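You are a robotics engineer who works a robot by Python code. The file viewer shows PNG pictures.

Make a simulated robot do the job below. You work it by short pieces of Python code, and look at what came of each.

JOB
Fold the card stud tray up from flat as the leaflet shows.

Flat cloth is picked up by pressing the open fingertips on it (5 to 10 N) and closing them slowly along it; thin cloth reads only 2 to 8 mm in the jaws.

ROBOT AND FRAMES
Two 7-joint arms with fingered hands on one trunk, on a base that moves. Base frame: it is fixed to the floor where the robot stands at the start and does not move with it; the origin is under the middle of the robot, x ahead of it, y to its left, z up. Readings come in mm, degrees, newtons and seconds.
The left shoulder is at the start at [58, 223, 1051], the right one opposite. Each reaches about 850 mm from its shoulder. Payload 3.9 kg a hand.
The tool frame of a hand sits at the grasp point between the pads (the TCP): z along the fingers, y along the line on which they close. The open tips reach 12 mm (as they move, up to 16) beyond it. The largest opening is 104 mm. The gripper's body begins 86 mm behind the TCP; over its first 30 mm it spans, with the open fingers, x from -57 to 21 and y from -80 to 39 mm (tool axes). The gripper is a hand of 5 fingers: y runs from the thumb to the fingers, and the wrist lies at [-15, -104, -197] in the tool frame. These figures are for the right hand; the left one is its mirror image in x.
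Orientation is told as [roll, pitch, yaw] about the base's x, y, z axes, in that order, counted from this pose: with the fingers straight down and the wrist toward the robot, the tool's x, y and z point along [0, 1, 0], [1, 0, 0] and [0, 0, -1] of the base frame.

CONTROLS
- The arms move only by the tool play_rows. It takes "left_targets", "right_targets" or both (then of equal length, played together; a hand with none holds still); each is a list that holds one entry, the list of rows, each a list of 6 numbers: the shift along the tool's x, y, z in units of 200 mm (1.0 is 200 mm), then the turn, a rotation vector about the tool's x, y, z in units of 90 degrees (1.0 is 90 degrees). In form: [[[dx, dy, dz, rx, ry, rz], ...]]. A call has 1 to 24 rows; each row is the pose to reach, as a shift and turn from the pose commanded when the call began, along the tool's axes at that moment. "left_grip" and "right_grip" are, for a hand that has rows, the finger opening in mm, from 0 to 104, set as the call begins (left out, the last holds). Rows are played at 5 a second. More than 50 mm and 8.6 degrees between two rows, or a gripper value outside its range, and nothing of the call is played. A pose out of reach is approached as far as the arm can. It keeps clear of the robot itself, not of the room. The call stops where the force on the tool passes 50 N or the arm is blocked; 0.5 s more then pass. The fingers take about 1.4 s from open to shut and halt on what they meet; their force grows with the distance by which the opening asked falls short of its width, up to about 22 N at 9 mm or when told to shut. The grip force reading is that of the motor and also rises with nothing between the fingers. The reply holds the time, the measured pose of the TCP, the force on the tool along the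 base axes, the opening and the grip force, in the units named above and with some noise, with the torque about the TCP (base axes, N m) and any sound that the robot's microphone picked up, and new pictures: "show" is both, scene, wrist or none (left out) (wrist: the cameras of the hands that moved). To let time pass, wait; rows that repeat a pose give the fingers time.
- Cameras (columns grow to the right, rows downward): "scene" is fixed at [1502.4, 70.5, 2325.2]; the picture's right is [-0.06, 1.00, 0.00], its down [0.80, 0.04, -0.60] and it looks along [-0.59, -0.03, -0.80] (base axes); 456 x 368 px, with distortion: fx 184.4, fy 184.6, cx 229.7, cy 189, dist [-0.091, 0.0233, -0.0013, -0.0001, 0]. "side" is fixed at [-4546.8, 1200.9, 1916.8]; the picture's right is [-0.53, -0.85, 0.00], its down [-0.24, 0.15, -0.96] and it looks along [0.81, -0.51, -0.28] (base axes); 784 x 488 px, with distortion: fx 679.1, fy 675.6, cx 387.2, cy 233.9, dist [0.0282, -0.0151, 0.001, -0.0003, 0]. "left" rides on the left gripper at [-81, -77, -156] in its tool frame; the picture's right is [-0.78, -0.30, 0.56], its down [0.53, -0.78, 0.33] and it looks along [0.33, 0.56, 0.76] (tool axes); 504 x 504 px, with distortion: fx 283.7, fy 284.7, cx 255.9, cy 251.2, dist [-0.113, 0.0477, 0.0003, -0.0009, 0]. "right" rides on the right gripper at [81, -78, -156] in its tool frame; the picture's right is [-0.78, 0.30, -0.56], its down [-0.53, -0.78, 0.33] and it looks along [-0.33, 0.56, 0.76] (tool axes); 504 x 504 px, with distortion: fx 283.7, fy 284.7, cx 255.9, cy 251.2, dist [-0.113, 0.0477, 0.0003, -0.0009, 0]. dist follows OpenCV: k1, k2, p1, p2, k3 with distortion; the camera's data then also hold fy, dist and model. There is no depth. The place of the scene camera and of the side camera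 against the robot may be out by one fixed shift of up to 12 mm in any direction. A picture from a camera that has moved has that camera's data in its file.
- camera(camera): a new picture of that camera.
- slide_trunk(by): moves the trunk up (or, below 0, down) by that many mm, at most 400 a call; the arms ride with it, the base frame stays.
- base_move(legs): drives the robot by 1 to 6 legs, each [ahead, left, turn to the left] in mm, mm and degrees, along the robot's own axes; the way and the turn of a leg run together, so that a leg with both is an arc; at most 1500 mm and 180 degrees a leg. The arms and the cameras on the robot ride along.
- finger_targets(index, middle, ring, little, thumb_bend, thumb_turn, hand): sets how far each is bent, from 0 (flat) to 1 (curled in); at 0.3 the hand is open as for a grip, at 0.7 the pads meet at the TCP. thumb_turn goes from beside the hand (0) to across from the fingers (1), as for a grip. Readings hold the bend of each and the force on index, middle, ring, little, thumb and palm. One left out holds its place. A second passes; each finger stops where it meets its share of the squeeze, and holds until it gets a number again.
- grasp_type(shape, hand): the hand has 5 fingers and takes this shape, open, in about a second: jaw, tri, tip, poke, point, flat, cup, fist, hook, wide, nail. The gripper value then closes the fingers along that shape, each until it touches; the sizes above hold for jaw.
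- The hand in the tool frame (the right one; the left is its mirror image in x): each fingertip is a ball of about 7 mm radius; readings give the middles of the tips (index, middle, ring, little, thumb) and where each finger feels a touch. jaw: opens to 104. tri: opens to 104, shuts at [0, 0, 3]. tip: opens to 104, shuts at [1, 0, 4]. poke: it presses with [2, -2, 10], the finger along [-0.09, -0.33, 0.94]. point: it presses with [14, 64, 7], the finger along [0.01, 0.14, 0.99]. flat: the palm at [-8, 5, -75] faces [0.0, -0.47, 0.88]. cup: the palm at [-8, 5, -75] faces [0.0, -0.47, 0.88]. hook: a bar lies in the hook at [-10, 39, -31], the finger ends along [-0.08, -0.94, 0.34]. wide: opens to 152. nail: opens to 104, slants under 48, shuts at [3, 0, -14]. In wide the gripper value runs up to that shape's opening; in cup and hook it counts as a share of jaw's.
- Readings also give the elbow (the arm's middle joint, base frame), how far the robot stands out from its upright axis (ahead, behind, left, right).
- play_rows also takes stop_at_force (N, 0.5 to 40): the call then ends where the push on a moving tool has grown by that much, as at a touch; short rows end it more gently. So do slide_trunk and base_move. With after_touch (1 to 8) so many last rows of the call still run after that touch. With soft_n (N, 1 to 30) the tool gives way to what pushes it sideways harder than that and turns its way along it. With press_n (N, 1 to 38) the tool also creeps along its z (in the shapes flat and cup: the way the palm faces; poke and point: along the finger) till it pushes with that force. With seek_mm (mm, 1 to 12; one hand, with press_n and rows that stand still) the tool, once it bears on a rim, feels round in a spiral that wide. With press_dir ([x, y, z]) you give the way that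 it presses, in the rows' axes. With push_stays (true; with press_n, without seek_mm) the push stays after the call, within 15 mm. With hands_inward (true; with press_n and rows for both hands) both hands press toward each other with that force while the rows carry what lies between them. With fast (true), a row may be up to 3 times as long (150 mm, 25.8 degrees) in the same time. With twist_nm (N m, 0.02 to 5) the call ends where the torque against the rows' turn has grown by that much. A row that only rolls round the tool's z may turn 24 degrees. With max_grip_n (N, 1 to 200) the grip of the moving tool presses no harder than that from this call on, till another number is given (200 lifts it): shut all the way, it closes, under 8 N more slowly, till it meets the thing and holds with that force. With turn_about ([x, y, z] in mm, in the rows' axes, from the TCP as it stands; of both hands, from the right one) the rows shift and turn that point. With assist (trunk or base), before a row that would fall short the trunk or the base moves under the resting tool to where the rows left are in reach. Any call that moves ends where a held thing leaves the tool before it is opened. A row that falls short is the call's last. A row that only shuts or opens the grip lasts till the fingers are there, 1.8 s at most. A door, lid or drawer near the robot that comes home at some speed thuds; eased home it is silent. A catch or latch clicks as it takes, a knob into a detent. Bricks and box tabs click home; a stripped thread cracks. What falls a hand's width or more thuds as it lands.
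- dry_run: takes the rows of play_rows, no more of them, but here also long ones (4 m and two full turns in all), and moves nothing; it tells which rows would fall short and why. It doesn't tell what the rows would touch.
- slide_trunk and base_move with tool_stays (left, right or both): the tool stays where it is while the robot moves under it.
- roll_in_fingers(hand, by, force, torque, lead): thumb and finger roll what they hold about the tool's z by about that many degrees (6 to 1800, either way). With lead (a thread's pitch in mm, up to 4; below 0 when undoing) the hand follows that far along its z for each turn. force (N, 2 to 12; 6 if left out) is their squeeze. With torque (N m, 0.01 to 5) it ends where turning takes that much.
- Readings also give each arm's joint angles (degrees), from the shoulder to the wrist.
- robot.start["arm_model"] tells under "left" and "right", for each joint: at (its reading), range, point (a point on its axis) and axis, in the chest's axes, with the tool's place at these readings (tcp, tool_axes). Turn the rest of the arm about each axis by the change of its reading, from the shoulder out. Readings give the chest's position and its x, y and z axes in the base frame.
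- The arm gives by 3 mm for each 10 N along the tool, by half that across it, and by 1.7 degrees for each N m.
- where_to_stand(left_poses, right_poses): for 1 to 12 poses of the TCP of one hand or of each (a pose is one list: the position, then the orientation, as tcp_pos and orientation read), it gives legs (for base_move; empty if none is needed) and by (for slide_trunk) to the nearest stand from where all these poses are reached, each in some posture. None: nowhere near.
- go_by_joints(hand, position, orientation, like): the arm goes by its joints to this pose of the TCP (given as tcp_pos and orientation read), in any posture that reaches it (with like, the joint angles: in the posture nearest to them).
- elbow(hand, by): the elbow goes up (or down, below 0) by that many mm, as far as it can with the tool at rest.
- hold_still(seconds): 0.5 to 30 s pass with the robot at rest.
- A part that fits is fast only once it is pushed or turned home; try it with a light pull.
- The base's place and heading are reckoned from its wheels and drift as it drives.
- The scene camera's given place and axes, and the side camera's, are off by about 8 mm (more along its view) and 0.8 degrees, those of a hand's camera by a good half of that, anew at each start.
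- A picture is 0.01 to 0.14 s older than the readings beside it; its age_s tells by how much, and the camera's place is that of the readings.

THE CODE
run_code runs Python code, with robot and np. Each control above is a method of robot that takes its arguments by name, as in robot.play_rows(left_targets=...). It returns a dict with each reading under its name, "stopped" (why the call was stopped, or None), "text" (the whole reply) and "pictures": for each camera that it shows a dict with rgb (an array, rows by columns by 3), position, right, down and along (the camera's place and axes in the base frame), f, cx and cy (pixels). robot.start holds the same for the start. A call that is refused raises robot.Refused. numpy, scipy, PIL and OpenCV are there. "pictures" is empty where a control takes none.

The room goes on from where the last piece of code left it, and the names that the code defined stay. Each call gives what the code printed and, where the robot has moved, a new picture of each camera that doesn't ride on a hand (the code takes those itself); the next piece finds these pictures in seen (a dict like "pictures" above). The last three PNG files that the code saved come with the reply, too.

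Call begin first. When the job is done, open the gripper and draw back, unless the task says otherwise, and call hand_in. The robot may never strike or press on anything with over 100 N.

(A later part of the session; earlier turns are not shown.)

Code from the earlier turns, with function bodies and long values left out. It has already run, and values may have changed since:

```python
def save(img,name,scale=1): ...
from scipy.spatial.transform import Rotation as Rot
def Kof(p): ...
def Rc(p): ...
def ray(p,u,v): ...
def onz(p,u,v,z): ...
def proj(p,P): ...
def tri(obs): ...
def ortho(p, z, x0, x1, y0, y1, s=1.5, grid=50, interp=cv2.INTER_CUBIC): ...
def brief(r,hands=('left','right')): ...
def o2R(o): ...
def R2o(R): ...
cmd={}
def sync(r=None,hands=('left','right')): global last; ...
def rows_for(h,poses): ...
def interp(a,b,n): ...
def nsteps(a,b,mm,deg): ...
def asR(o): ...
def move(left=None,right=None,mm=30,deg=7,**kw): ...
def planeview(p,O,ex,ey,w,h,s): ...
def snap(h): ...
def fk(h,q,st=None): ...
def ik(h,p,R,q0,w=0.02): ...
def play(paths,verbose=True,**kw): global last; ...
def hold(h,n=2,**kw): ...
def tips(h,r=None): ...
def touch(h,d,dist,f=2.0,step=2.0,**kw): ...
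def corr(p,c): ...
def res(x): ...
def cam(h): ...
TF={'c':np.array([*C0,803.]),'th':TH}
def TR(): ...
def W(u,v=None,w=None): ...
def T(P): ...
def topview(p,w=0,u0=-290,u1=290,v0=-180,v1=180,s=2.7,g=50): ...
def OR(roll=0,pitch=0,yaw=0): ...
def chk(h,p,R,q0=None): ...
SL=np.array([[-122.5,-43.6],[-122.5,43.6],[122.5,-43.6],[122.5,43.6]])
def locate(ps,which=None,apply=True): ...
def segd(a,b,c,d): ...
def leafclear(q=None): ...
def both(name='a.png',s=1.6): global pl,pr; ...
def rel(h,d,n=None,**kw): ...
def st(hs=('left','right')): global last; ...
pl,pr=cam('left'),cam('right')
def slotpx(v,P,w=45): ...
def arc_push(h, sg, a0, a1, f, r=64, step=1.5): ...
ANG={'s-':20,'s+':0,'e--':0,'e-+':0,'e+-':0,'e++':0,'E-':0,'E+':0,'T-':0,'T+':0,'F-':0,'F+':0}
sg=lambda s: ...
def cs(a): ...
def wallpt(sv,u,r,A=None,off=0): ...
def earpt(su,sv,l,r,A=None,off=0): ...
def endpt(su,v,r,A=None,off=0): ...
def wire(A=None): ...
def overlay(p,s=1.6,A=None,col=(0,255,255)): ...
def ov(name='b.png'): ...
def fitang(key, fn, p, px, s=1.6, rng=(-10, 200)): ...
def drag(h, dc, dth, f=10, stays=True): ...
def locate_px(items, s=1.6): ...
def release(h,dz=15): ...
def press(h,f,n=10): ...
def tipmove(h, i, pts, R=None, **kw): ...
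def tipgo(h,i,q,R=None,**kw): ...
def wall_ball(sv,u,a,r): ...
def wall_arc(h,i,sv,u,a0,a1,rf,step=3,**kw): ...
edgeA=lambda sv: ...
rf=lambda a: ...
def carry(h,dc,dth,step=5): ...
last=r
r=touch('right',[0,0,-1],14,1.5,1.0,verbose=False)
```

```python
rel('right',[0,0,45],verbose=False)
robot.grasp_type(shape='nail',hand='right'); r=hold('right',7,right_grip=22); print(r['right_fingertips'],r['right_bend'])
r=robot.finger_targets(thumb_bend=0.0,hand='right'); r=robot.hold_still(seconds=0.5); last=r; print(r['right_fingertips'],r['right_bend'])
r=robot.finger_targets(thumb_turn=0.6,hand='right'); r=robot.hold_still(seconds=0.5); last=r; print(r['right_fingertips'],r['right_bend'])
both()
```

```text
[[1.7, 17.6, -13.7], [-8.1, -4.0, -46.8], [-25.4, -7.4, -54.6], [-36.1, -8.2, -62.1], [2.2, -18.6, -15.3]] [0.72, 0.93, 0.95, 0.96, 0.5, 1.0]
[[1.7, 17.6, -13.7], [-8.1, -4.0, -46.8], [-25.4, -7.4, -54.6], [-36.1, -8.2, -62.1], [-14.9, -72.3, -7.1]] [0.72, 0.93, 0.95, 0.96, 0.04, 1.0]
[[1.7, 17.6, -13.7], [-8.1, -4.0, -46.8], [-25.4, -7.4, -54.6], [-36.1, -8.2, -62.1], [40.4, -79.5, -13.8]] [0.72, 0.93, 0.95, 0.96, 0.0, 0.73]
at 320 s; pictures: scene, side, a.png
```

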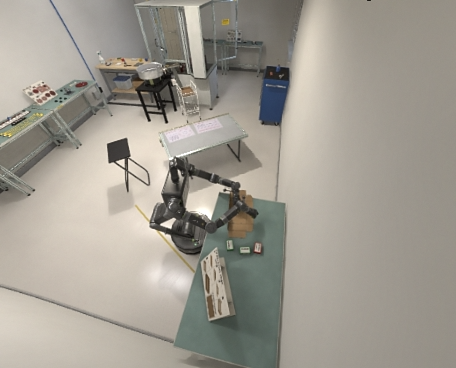

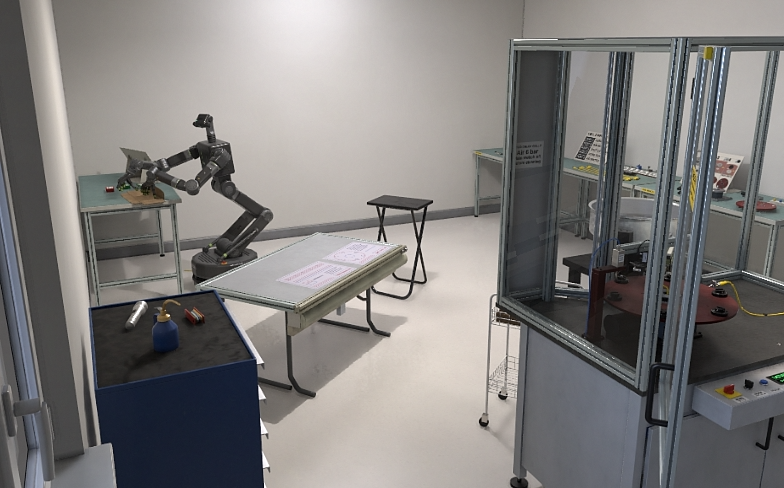

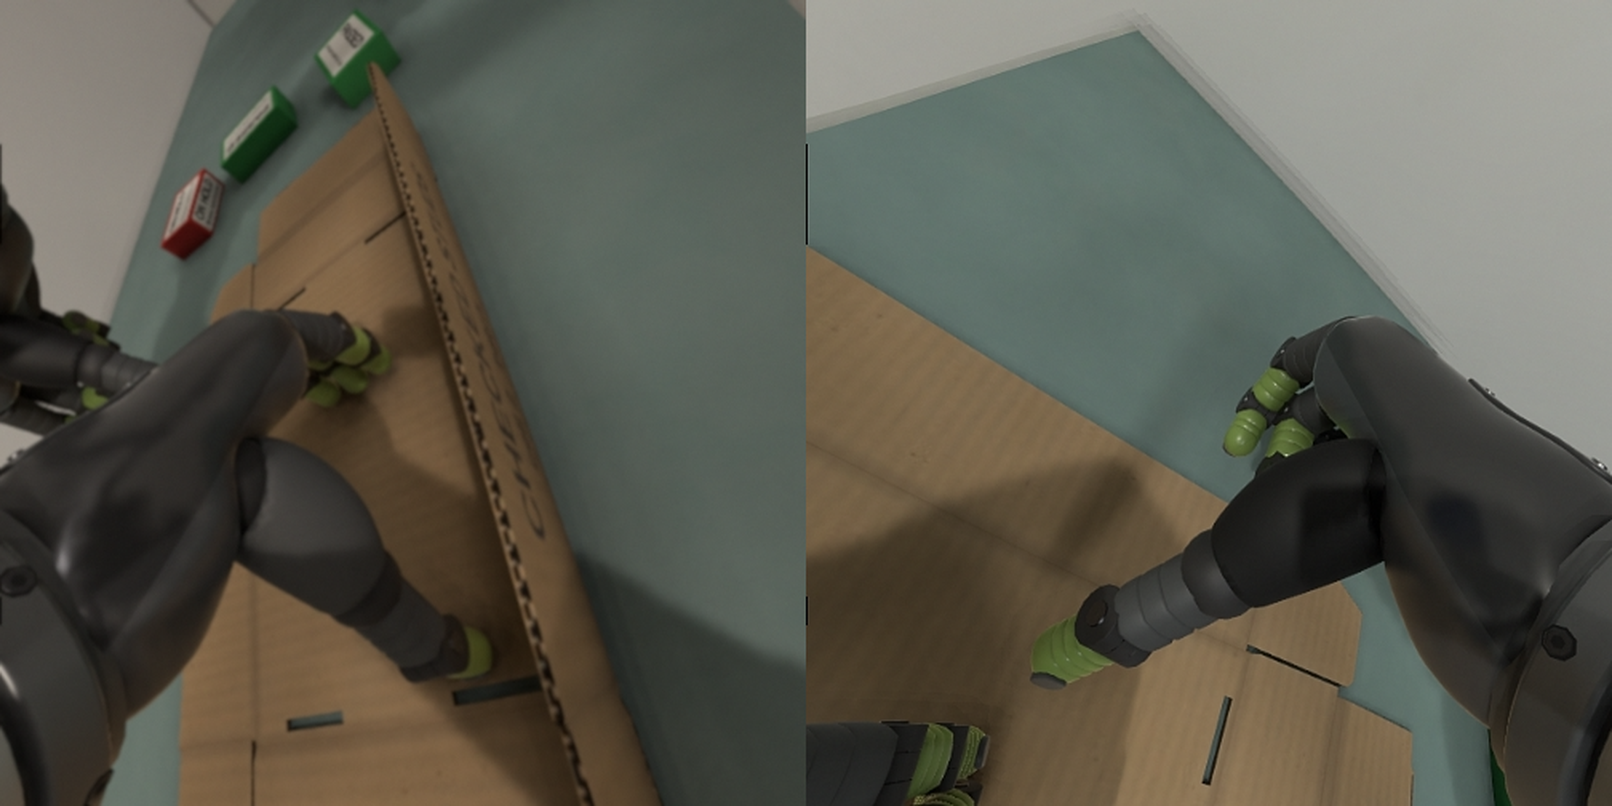

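```python
r=robot.finger_targets(thumb_turn=0.0,hand='right'); r=robot.hold_still(seconds=1)
r=robot.finger_targets(thumb_bend=0.65,hand='right'); r=robot.hold_still(seconds=1); last=r; print(r['right_fingertips'],r['right_bend'])
sync(hands=('right',))
tipgo('right',0,[58,158,12],OR(0,0,90),mm=10,verbose=False); st(['right'])
def descend(h,f=0.8,step=1.0,n=15):
    for i in range(n):
        r=rel(h,[0,0,-step],n=1,verbose=False)
        if max(r[h+'_finger forces'])>f or r[h+'_contact_force'][2]>2.5: break
    return st([h])
descend('right'); both()
```

```text
[[1.7, 17.6, -13.7], [-8.1, -4.0, -46.8], [-25.4, -7.4, -54.6], [-36.1, -8.2, -62.1], [93.7, 10.9, -65.3]] [0.72, 0.93, 0.95, 0.96, 0.38, 0.14]
right tcp [ 59.1 142.7  -1.3] cmd [ 59.7 140.4  -1.7] idx [ 57.5 160.3  12.4] thumb [-39.  150.5  70.9] F [-0.1  0.1  0.2] ff [0.1, 0.0, 0.1, 0.0, 0.0, 0.0] touch None
right tcp [ 58.  142.1 -10.4] cmd [ 59.7 140.4 -11.7] idx [ 56.5 159.7   3.3] thumb [-40.2 150.4  60.9] F [0.3 0.1 1.5] ff [1.1, 0.0, 0.0, 0.0, 0.1, 0.0] touch [[5.7, 13.8, -6.6], None, None, None, None]
at 335 s; pictures: scene, side, a.png
```

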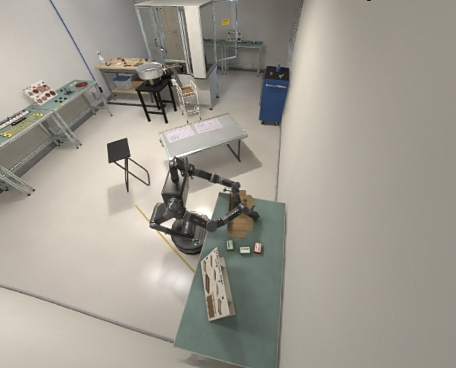

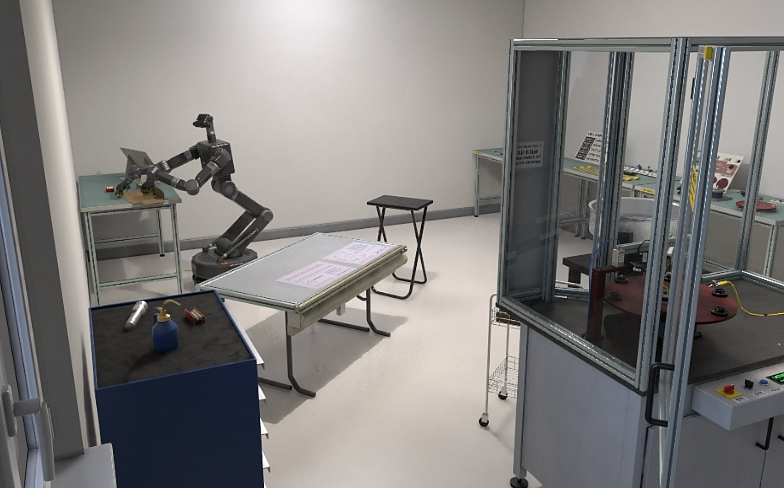

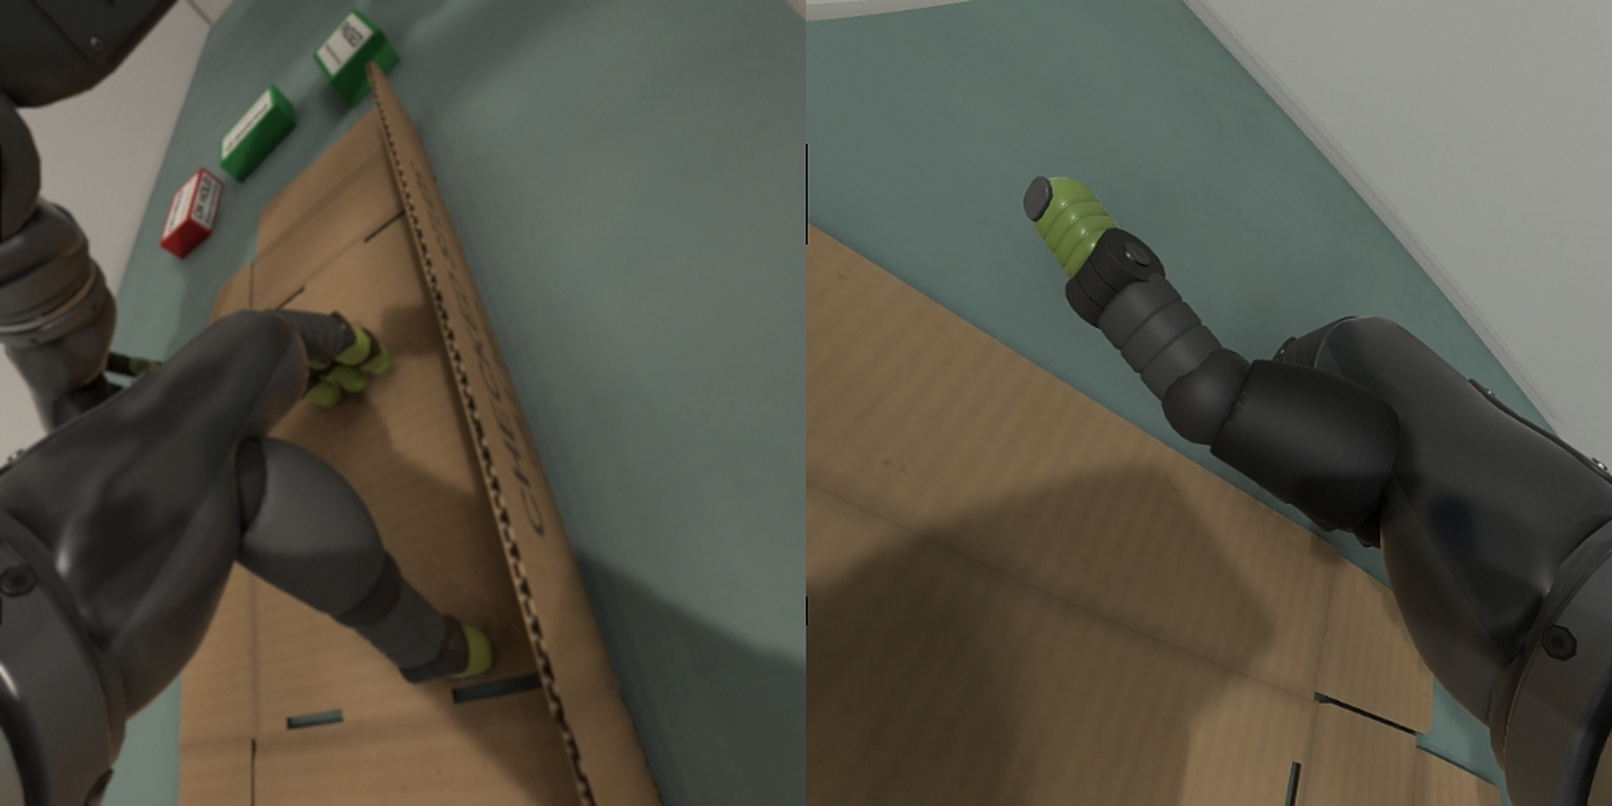

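```python
r=hold('right',12,press_n=7,press_dir=[0,-1,0]); sync(r,('right',)); print(r['stopped']); st(['right'])
p,R=cmd['right']
r=play({'right':[(p+[0,0,0.8*k],R) for k in range(1,16)]},press_n=7,press_dir=[0,-1,0],verbose=False); sync(r,('right',)); st()
both(); ov('a.png')
```

```text
None
right tcp [ 59.2 130.3  -9.7] cmd [ 59.1 130.4  -9.7] idx [ 57.6 150.    4.5] thumb [-39.  138.6  61.6] F [0.1 0.6 1.9] ff [2.0, 0.0, 0.0, 0.1, 0.0, 0.1] touch [[6.5, 15.9, -6.4], None, None, None, None]
left tcp [-42.5 -30.9   5. ] cmd [-42.  -31.6   5.7] idx [ 22.6 -27.6   7. ] thumb [-108.9  -41.2    6.1] F [-0.3 -2.1 19.8] ff [0.0, 10.6, 0.0, 0.0, 9.0, 0.0] touch [None, [7.6, 69.9, 7.2], None, None, [-2.0, -74.0, 3.3]]
right tcp [ 59.4 122.3   1.1] cmd [ 59.6 122.1   0.8] idx [ 57.9 141.1  14.4] thumb [-38.9 130.6  72.4] F [-0.  -0.2  0.1] ff [0.0, 0.0, 0.0, 0.1, 0.0, 0.0] touch None
at 342 s; pictures: scene, side, a.png
```

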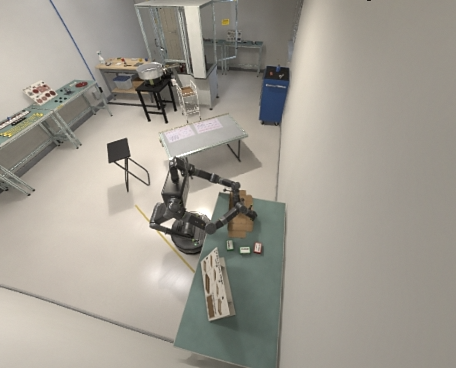

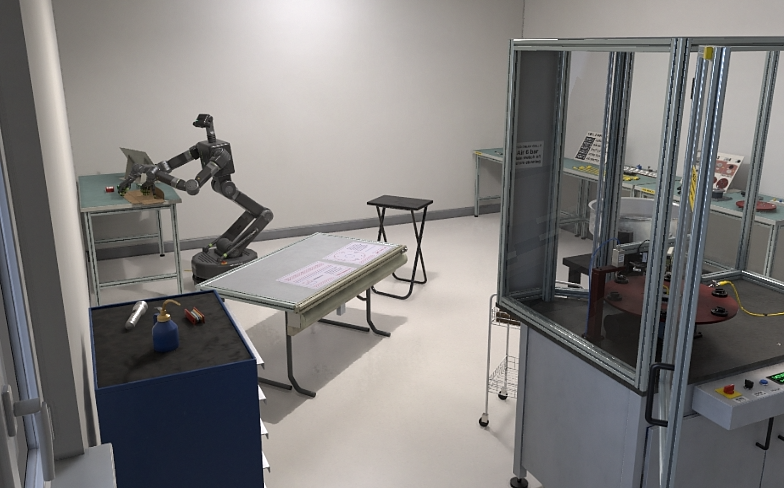

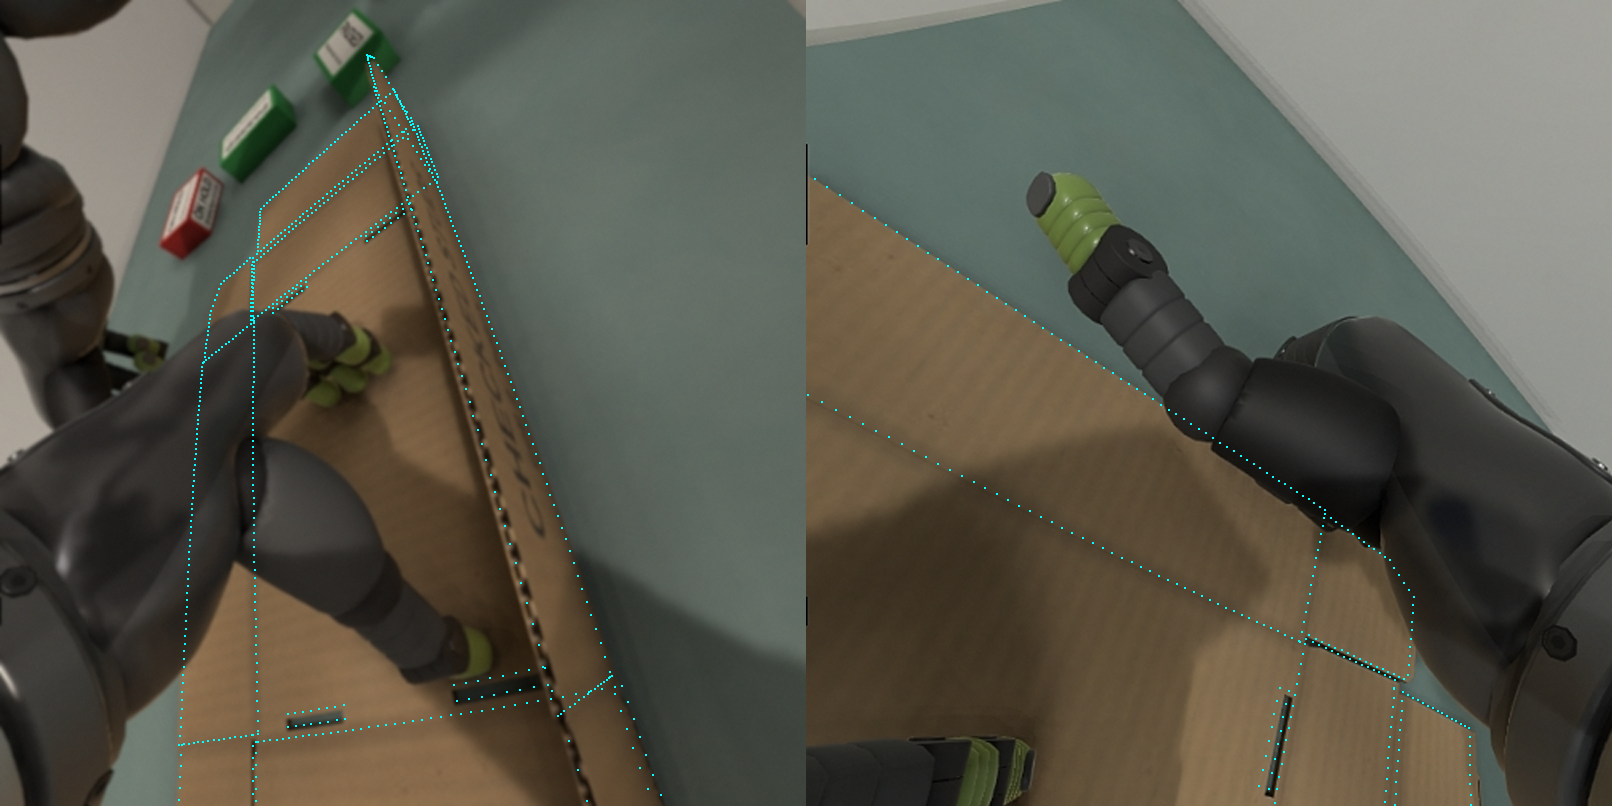

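```python
sync(hands=('right',))
tipgo('right',0,[58,156,14],mm=10,verbose=False); tipgo('right',0,[58,156,8],mm=10,verbose=False)
descend('right')
def push_until(h,d,f,step=1.2,n=20):
    d=np.array(d,float)
    for i in range(n):
        rel(h,d*step,n=1,verbose=False); r=robot.hold_still(seconds=0.5); F=np.array(r[h+'_mean force'])@TR()
        print(T(tips(h,r))[[0,4]].tolist() and T(r[h+'_tcp_pos']),F,r.get(h+'_touch'))
        if -F@d>f: return True
    return False
ok=push_until('right',[0,-1,0],6.5,1.5,12); st(['right'])
```

```text
right tcp [ 59.2 136.7  -9. ] cmd [ 59.5 137.2 -11.3] idx [ 56.8 155.1   4.7] thumb [-39.1 145.   62.3] F [-0.1  0.3  0.9] ff [1.0, 0.0, 0.0, 0.0, 0.1, 0.0] touch [[6.4, 14.3, -7.2], None, None, None, None]
[ 59.6 134.8  -8.6] [0.3 1.  1.8] [[6.2, 15.1, -7.2], None, None, None, None]
[ 58.5 134.   -9.4] [0.3 1.  1.6] [[6.2, 14.7, -7.5], None, None, None, None]
[ 58.5 133.8  -9.6] [0.  1.2 2.9] [[6.2, 14.9, -6.5], None, None, None, None]
[ 57.8 131.  -10.1] [0.2 1.2 2.3] [[6.1, 15.1, -8.2], None, None, None, None]
[ 59.  129.9  -9.2] [-0.7  1.   1.9] [[6.2, 14.6, -6.6], None, None, None, None]
[ 57.8 129.1  -8.9] [-0.5  1.8  2.1] [[5.0, 14.9, -8.2], None, None, None, None]
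[ 58.2 128.5  -8.5] [-2.2  3.8  2.8] [[3.6, 15.9, -8.7], None, None, None, None]
[ 58.2 125.9  -8.1] [-1.3  5.1  3.4] [[1.8, 17.7, -7.2], None, None, None, None]
[ 57.9 125.5  -8.4] [-1.1  6.4  3.8] [[3.0, 19.6, -6.5], None, None, None, None]
[ 58.4 124.1  -8.5] [-1.2  6.6  4.2] [[1.9, 19.0, -7.3], None, None, None, None]
right tcp [ 58.4 124.1  -8.5] cmd [ 59.5 122.2 -11.3] idx [ 56.5 148.3   4.1] thumb [-39.7 132.2  63. ] F [-0.9  6.7  3.9] ff [9.4, 0.0, 0.0, 0.0, 0.0, 0.0] touch [[1.5, 18.9, -7.6], None, None, None, None]
at 360 s; pictures: scene, side
```

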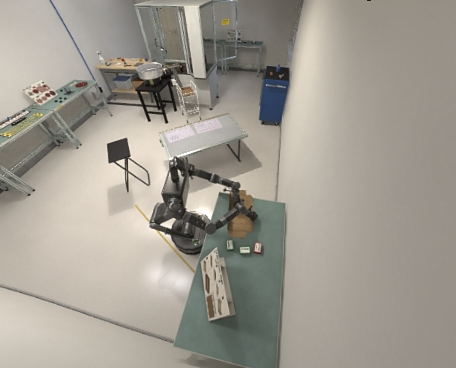

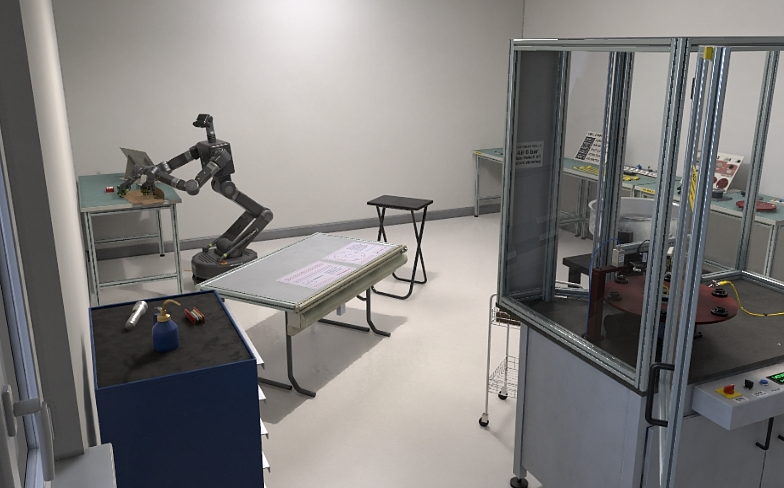

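```python
p,R=cmd['right']
r=play({'right':[(p+[0,0,0.8*k],R) for k in range(1,19)]},press_n=7,press_dir=[0,-1,0],verbose=False); sync(r,('right',)); r=st(['right'])
F=np.array(r['right_mean force'])@TR()
if F[2]<-0.8:
    arc_push('right',1,8,22,4.5); st(['right'])
    arc_push('right',1,22,42,4); st()
both(); ov('a.png')
```

```text
right tcp [ 57.6 120.9   3.3] cmd [ 57.8 120.6   3. ] idx [ 55.3 140.3  16. ] thumb [-40.7 129.2  74.6] F [ 0.1  0.1 -0.1] ff [0.0, 0.1, 0.0, 0.0, 0.1, 0.0] touch None
at 364 s; pictures: scene, side, a.png
```

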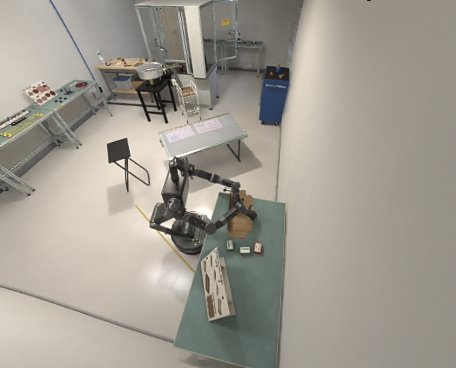

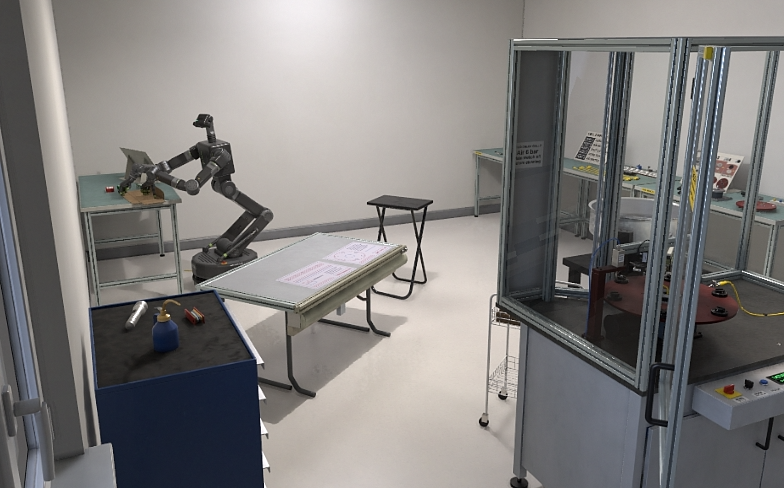

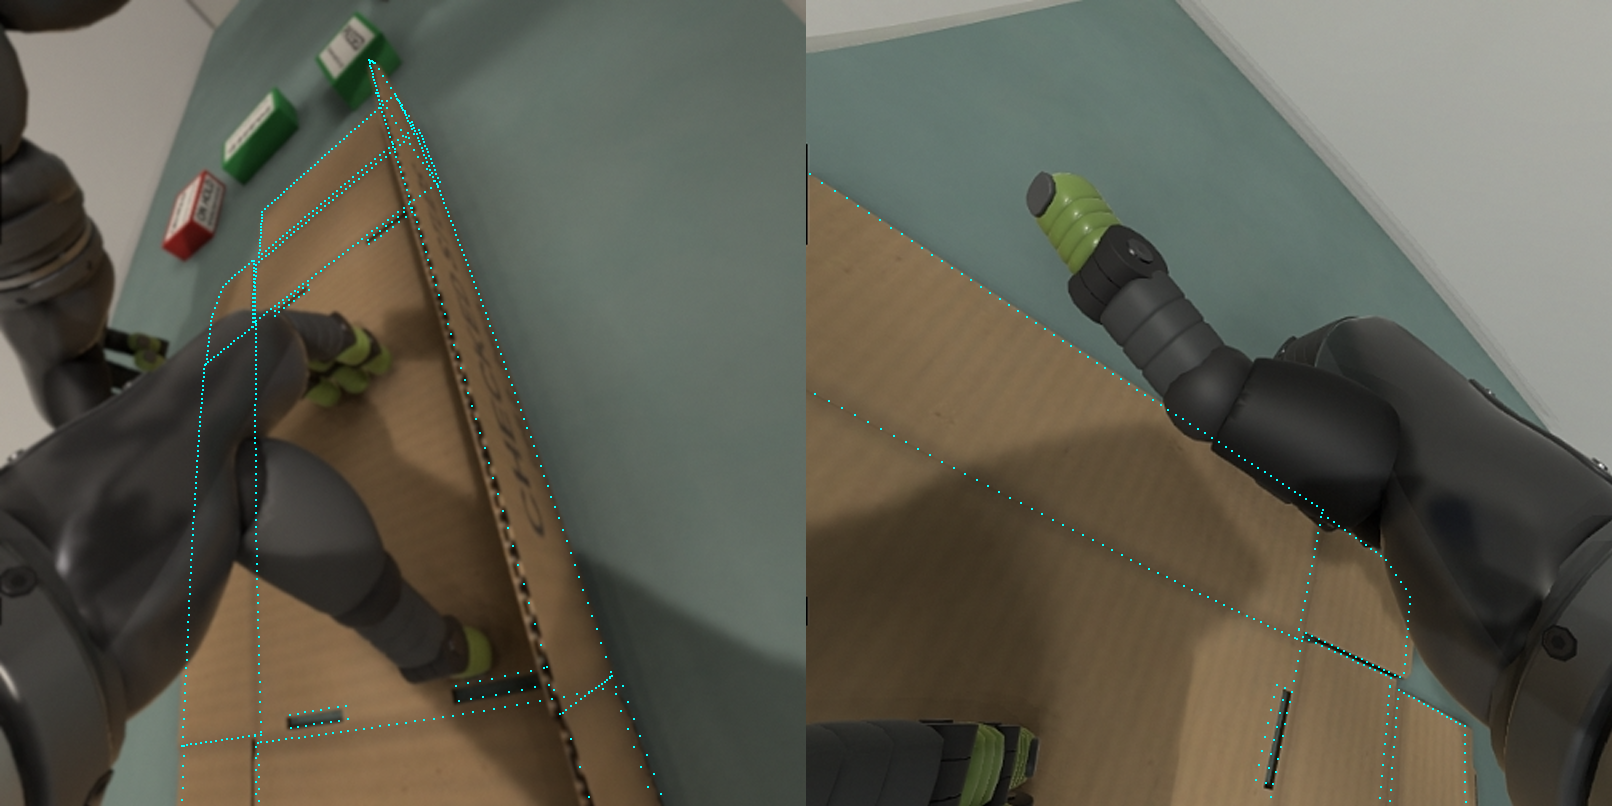

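```python
rel('right',[0,10,45],verbose=False)
robot.grasp_type(shape='nail',hand='right'); r=hold('right',12,right_grip=8); print(r['right_fingertips'],r['right_bend'])
r=robot.finger_targets(thumb_bend=0.3,hand='right'); r=robot.finger_targets(thumb_turn=0.0,hand='right'); r=robot.hold_still(seconds=1)
r=robot.finger_targets(thumb_bend=0.7,thumb_turn=0.0,hand='right'); r=robot.hold_still(seconds=1.5); last=r; print(r['right_fingertips'],r['right_bend'])
sync(hands=('right',))
tipgo('right',0,[58,156,30],OR(5,2,90),mm=10,verbose=False); tipgo('right',0,[58,156,9],mm=10,verbose=False)
descend('right')
ok=push_until('right',[0,-1,0],8,1.5,14); st(['right'])
```

```text
[[4.5, 12.4, -13.0], [-8.1, -4.0, -46.8], [-25.4, -7.4, -54.6], [-36.1, -8.2, -62.1], [2.1, -12.2, -15.5]] [0.74, 0.93, 0.95, 0.96, 0.5, 1.0]
[[4.5, 12.4, -13.0], [-8.1, -4.0, -46.8], [-25.4, -7.4, -54.6], [-36.1, -8.2, -62.1], [89.7, 15.5, -59.1]] [0.74, 0.93, 0.95, 0.97, 0.75, 0.08]
right tcp [ 63.1 142.2  -9.9] cmd [ 61.3 143.1 -10.9] idx [ 60.4 153.1   4.1] thumb [-23.  159.9  56.3] F [0.3 0.6 1.5] ff [1.1, 0.1, 0.1, 0.1, 0.0, 0.0] touch [[4.9, 14.5, -7.3], None, None, None, None]
[ 60.8 140.7  -9.8] [-0.6  0.7  1.8] [[4.9, 14.4, -6.2], None, None, None, None]
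[ 62.4 138.2  -9.8] [-0.4  0.7  2. ] [[4.6, 14.1, -6.8], None, None, None, None]
[ 61.2 135.7  -9.7] [-0.6  1.4  1.4] [[4.9, 14.2, -6.8], None, None, None, None]
[ 61.4 136.2  -9.2] [-0.1  1.   2.3] [[5.3, 14.8, -8.0], None, None, None, None]
[ 61.8 135.7  -8.5] [0.1 2.6 3.3] [[4.9, 13.0, -5.8], None, None, None, None]
[ 61.9 133.6  -8.2] [-0.8  3.9  3. ] [[2.9, 11.8, -7.5], None, None, None, None]
[ 61.4 131.3  -7.5] [-0.7  4.9  2.9] [[2.3, 11.8, -6.5], None, None, None, None]
[ 61.9 131.   -8.5] [-1.1  6.1  3.1] [[1.3, 11.5, -5.9], None, None, None, None]
[ 61.3 130.7  -7.9] [-0.8  7.3  3. ] [[1.3, 11.9, -6.0], None, None, None, None]
[ 59.9 129.9  -8.1] [-1.4  7.7  4.2] [[2.2, 12.9, -5.8], None, None, None, None]
[ 59.6 128.7  -6.6] [-1.2  9.6  3.4] [[1.1, 14.4, -5.7], None, None, None, None]
right tcp [ 59.6 128.7  -6.6] cmd [ 61.3 126.6 -10.9] idx [ 58.2 146.4   4.6] thumb [-26.3 146.1  59.9] F [-1.5  9.1  4. ] ff [11.5, 0.1, 0.0, 0.1, 0.1, 0.1] touch [[1.5, 14.0, -5.9], None, None, None, None]
at 399 s; pictures: scene, side
```

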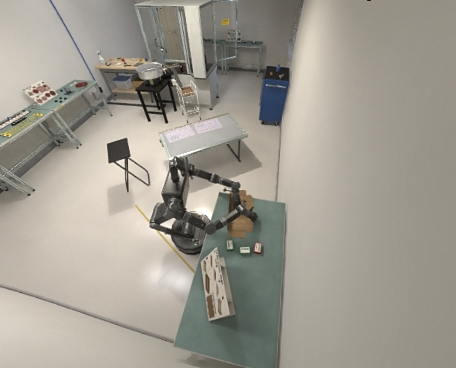

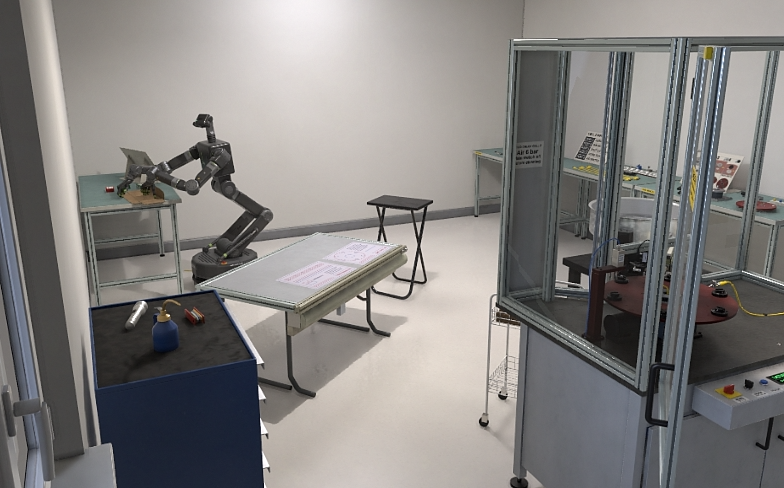

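```python
for i in range(9):
    rel('right',[0,-0.5,2],n=2,verbose=False); r=st(['right']); F=np.array(r['right_mean force'])@TR()
    if F[1]<1: break
both(); ov('a.png')
```

```text
right tcp [ 61.4 127.9  -6.8] cmd [ 61.3 126.1  -8.9] idx [ 60.2 147.9   4. ] thumb [-24.7 145.3  59.5] F [-1.4  8.8  2. ] ff [10.5, 0.0, 0.0, 0.0, 0.0, 0.0] touch [[1.1, 15.4, -4.9], None, None, None, None]
right tcp [ 62.4 126.4  -5.4] cmd [ 61.3 125.6  -6.9] idx [ 60.8 146.8   4.2] thumb [-23.5 144.3  61. ] F [0.  9.  0.7] ff [10.1, 0.0, 0.0, 0.1, 0.0, 0.1] touch [[-0.3, 15.7, -4.9], None, None, None, None]
right tcp [ 61.4 125.3  -3. ] cmd [ 61.3 125.1  -4.9] idx [ 59.7 145.8   6.6] thumb [-24.7 143.2  63.2] F [-0.7  7.7 -0.4] ff [8.2, 0.1, 0.0, 0.0, 0.1, 0.0] touch [[-1.0, 15.9, -5.1], None, None, None, None]
right tcp [ 61.9 125.2  -3.9] cmd [ 61.3 124.6  -2.9] idx [ 60.2 145.7   5.7] thumb [-24.1 143.2  62.3] F [-0.4  7.8 -0.9] ff [7.9, 0.1, 0.0, 0.1, 0.0, 0.0] touch [[-0.3, 16.8, -3.6], None, None, None, None]
right tcp [ 61.  125.1  -1.2] cmd [ 61.3 124.1  -0.9] idx [ 59.3 145.6   8.4] thumb [-25.  143.1  65. ] F [-0.2  8.3 -1. ] ff [8.6, 0.0, 0.0, 0.1, 0.0, 0.1] touch [[-2.2, 15.9, -4.0], None, None, None, None]
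right tcp [ 61.6 123.7   0.6] cmd [ 61.3 123.6   1.1] idx [ 60.6 145.5   9.8] thumb [-24.4 141.7  66.8] F [-0.8  7.8 -1.1] ff [8.0, 0.0, 0.0, 0.0, 0.0, 0.0] touch [[-1.9, 17.4, -4.1], None, None, None, None]
right tcp [ 62.5 124.2   2.4] cmd [ 61.3 123.1   3.1] idx [ 61.5 145.9  11.5] thumb [-23.6 142.1  68.5] F [ 0.3  7.7 -2. ] ff [7.5, 0.0, 0.0, 0.0, 0.0, 0.0] touch [[-1.7, 16.8, -2.8], None, None, None, None]
right tcp [ 63.8 121.9   4.3] cmd [ 61.3 122.6   5.1] idx [ 63.2 142.7  12.2] thumb [-22.4 139.9  70.4] F [ 0.3  8.7 -1.9] ff [8.3, 0.0, 0.1, 0.1, 0.0, 0.0] touch [[-3.3, 17.1, -3.0], None, None, None, None]
right tcp [ 62.8 120.7   6.6] cmd [ 61.3 122.1   7.1] idx [ 62.2 141.6  14.5] thumb [-23.4 138.7  72.7] F [-0.4  8.8 -1.5] ff [8.3, 0.1, 0.1, 0.0, 0.1, 0.1] touch [[-2.9, 16.0, -2.2], None, None, None, None]
at 411 s; pictures: scene, side, a.png
```

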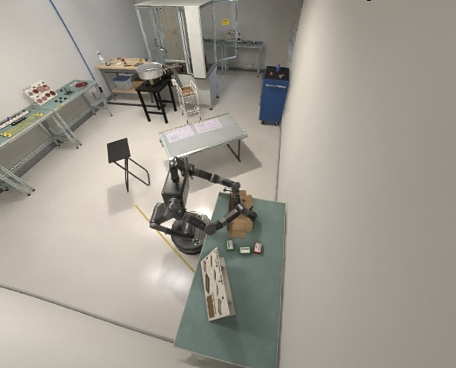

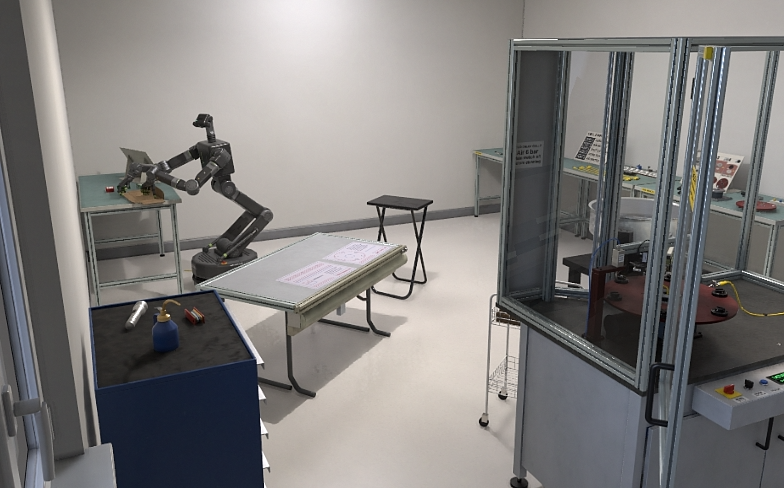

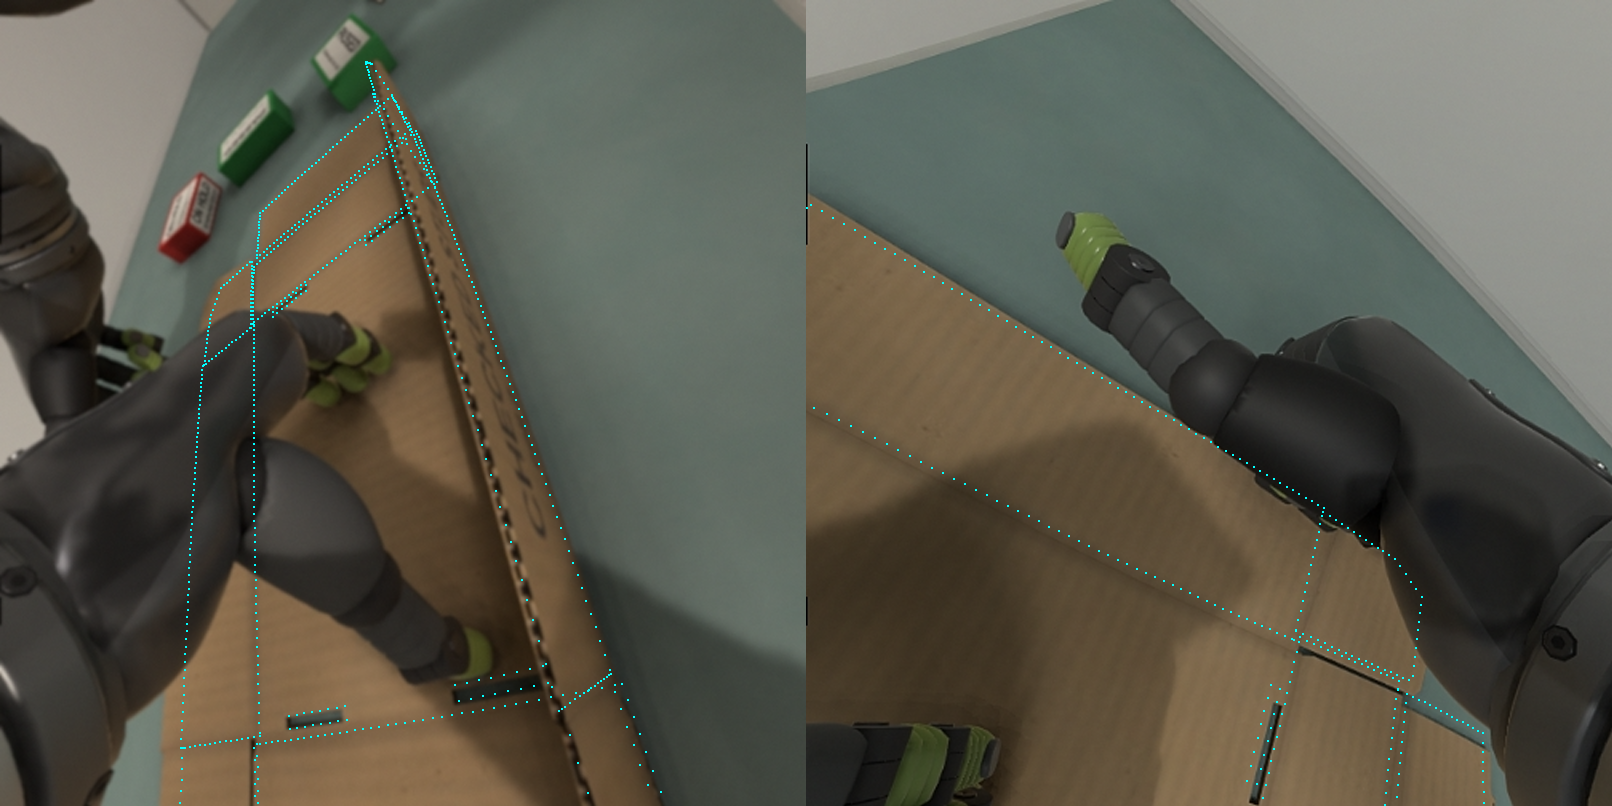

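```python
a=8
while a<45:
    b=a+5; d=64*np.array([0,np.cos(np.radians(b))-np.cos(np.radians(a)),np.sin(np.radians(b))-np.sin(np.radians(a))])
    r=last; F=np.array(r['right_mean force'])@TR(); e=np.array([0,np.cos(np.radians(a)),np.sin(np.radians(a))])
    d+= e*np.clip((F@e-4.0)*0.3,-0.8,0.8)
    rel('right',d,n=3,verbose=False); r=st(['right']); a=b
    if np.linalg.norm(r['right_mean force'])<1.5: break
st(['left']); both()
```

```text
right tcp [ 61.7 118.7  14.1] cmd [ 61.3 121.9  12.7] idx [ 59.  130.6  26.8] thumb [-24.3 136.5  80.3] F [0.  0.1 0.1] ff [0.0, 0.0, 0.0, 0.0, 0.0, 0.0] touch None
left tcp [-42.1 -31.8   5. ] cmd [-42.  -31.6   5.7] idx [ 23.1 -29.3   7.6] thumb [-109.6  -42.     6.3] F [-0.2 -4.1 19.6] ff [0.1, 11.8, 0.2, 0.0, 8.0, 0.0] touch [None, [8.4, 69.7, 7.8], None, None, [-2.3, -73.1, 3.3]]
at 412 s; pictures: scene, side, a.png
```

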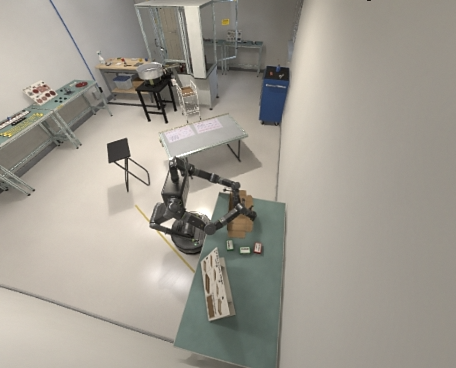

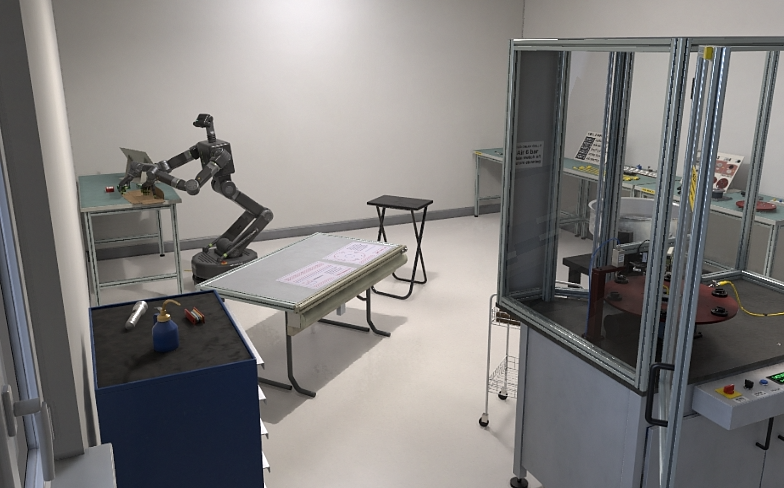

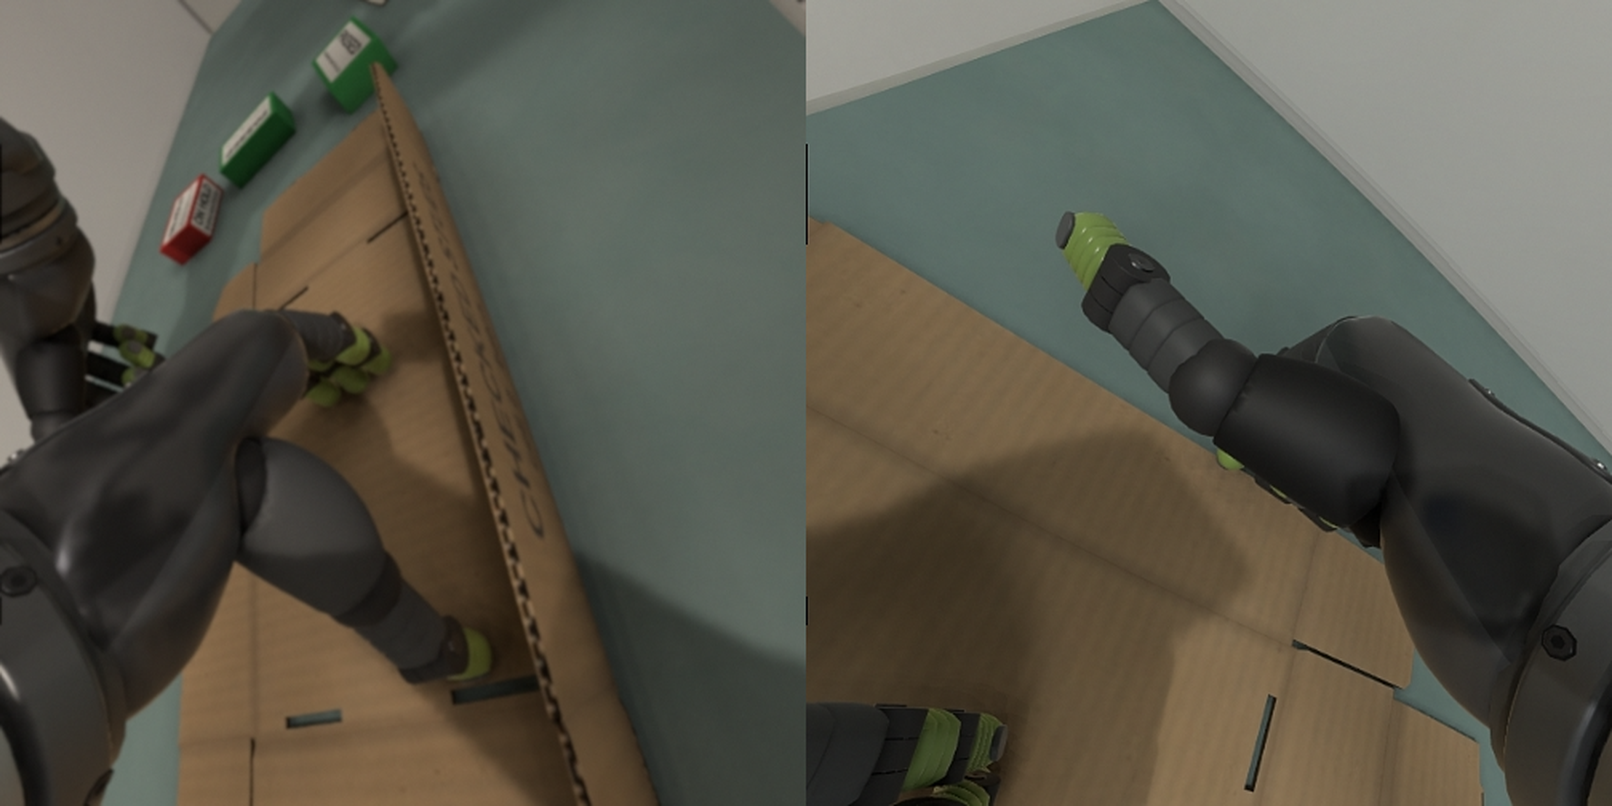

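```python
locate_px([(pl,SL[1],(314,718)),(pr,SL[3],(1261,742)),(pl,(-122.5,-27),(452,697)),(pl,(122.5,-27),(368,241))])
sync(hands=('right',))
tipgo('right',0,[30,157,28],OR(5,1,90),mm=10,verbose=False)
press('left',27,10)
tipgo('right',0,[30,157,9],mm=10,verbose=False)
descend('right')
rel('right',[0,0,0.5],verbose=False)
ok=push_until('right',[0,-1,0],10,1.5,20); r=st(['right'])
for i in range(24):
    F=np.array(r['right_mean force'])@TR(); hgt=T(tips('right',r))[0][2]-5
    ft=np.interp(hgt,[0,15,25,45],[10.5,10.5,8,5])
    rel('right',[0,np.clip((F[1]-ft)*0.5,-1.5,0.5)-hgt/64*2,2],n=1,verbose=False); r=robot.hold_still(seconds=0.5); last=r
    print(T(tips('right',r))[0],np.array(r['right_mean force'])@TR(),r['right_finger forces'][0])
    if np.linalg.norm(r['right_mean force'])<1.5 or hgt>42: break
both()
```

```text
tray [569.3  70.4] 2.75 res [1.7 3.2 1.1 2. ]
left tcp [-41.6 -30.4   5.9] cmd [-41.5 -30.3   5.7] idx [ 23.5 -26.4   8.4] thumb [-108.9  -42.1    7.3] F [-1.2 -2.7 27. ] ff [0.0, 15.6, 0.0, 0.1, 12.7, 0.0] touch [None, [8.1, 69.7, 7.7], None, None, [-3.3, -73.3, 2.9]]
right tcp [ 32.9 146.7  -9.9] cmd [ 32.7 145.4 -10. ] idx [ 30.2 158.3   3.1] thumb [-53.1 162.7  56.8] F [0.4 0.4 1.9] ff [1.8, 0.0, 0.1, 0.0, 0.0, 0.1] touch [[4.0, 12.9, -7.1], None, None, None, None]
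[ 33.1 145.4  -9.4] [0.2 0.4 0.6] [[3.3, 12.3, -7.2], None, None, None, None]
[ 32.7 144.  -10.4] [-0.5  1.   2. ] [[4.7, 13.7, -7.1], None, None, None, None]
[ 34.4 142.   -9.8] [-0.5  0.1  0.7] [[2.6, 12.1, -6.7], None, None, None, None]
[ 33.  140.2  -9.8] [-0.8  0.3  1.3] [[4.1, 13.2, -7.1], None, None, None, None]
[ 33.6 140.1 -10. ] [-0.2 -0.4  0. ] None
[ 33.5 138.7  -9.7] [0.  0.8 1.8] [[3.6, 12.8, -6.7], None, None, None, None]
[ 34.2 135.5 -10.2] [-0.1  2.4  3.6] [[2.7, 12.1, -7.1], None, None, None, None]
[ 33.2 134.9  -8.9] [0.1 3.9 2.9] [[1.9, 10.8, -7.3], None, None, None, None]
[ 33.1 133.9  -8.9] [-0.7  3.8  2.7] [[0.5, 10.2, -7.5], None, None, None, None]
[ 32.8 133.1  -8.5] [-0.3  5.3  3.7] [[0.6, 11.3, -6.5], None, None, None, None]
[ 32.9 131.3  -8. ] [-1.3  7.3  3.6] [[1.0, 12.4, -7.8], None, None, None, None]
[ 32.9 130.2  -7.2] [-1.4  8.2  4.2] [[-0.2, 13.0, -6.5], None, None, None, None]
[ 32.4 129.6  -7. ] [-1.   8.9  3.7] [[-0.2, 13.5, -6.1], None, None, None, None]
[ 31.7 128.6  -6.6] [-0.1  9.8  3.9] [[-0.6, 15.6, -6.1], None, None, None, None]
[ 32.7 126.7  -6.9] [-0.2 10.8  4.2] [[-0.2, 15.5, -5.3], None, None, None, None]
right tcp [ 32.8 126.7  -6.9] cmd [ 32.7 122.9  -9.5] idx [ 31.6 146.8   3.6] thumb [-52.9 142.3  60.3] F [-0.9 10.9  4. ] ff [12.2, 0.0, 0.0, 0.0, 0.0, 0.1] touch [[0.4, 16.4, -6.3], None, None, None, None]
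[ 31.7 145.9   2.7] [-0.9  9.9  2.9] 11.4
[ 30.9 146.5   3.4] [-1.4  8.8  0.8] 9.1
[ 31.4 146.3   5.5] [-1.9  9.4 -0.1] 9.8
[ 32.6 147.6   6. ] [-1.8  9.9 -0.1] 10.6
[ 31.6 147.6   8.7] [-1.4  9.6 -0.6] 10.0
[ 31.2 147.1   8.3] [-1.5 10.5 -1.2] 10.5
[ 31.6 147.6  12.6] [-1.6  9.7 -1.2] 9.9
[ 31.2 145.9  12.9] [-1.5  9.6 -1.2] 9.4
[ 31.6 146.   15.3] [-1.9 10.7 -1.2] 10.4
[ 31.3 146.9  17.2] [-0.8  9.8 -1.9] 9.5
[ 31.9 146.4  19.4] [-0.2 10.2 -1.3] 9.3
[ 33.4 144.8  20.2] [-1.1  9.3 -1.7] 8.6
[ 33.2 143.4  23.8] [-1.1 10.8 -1.7] 9.9
[ 31.5 131.3  32. ] [-0.  -0.   0.4] 0.0
at 457 s; pictures: scene, side, a.png
```

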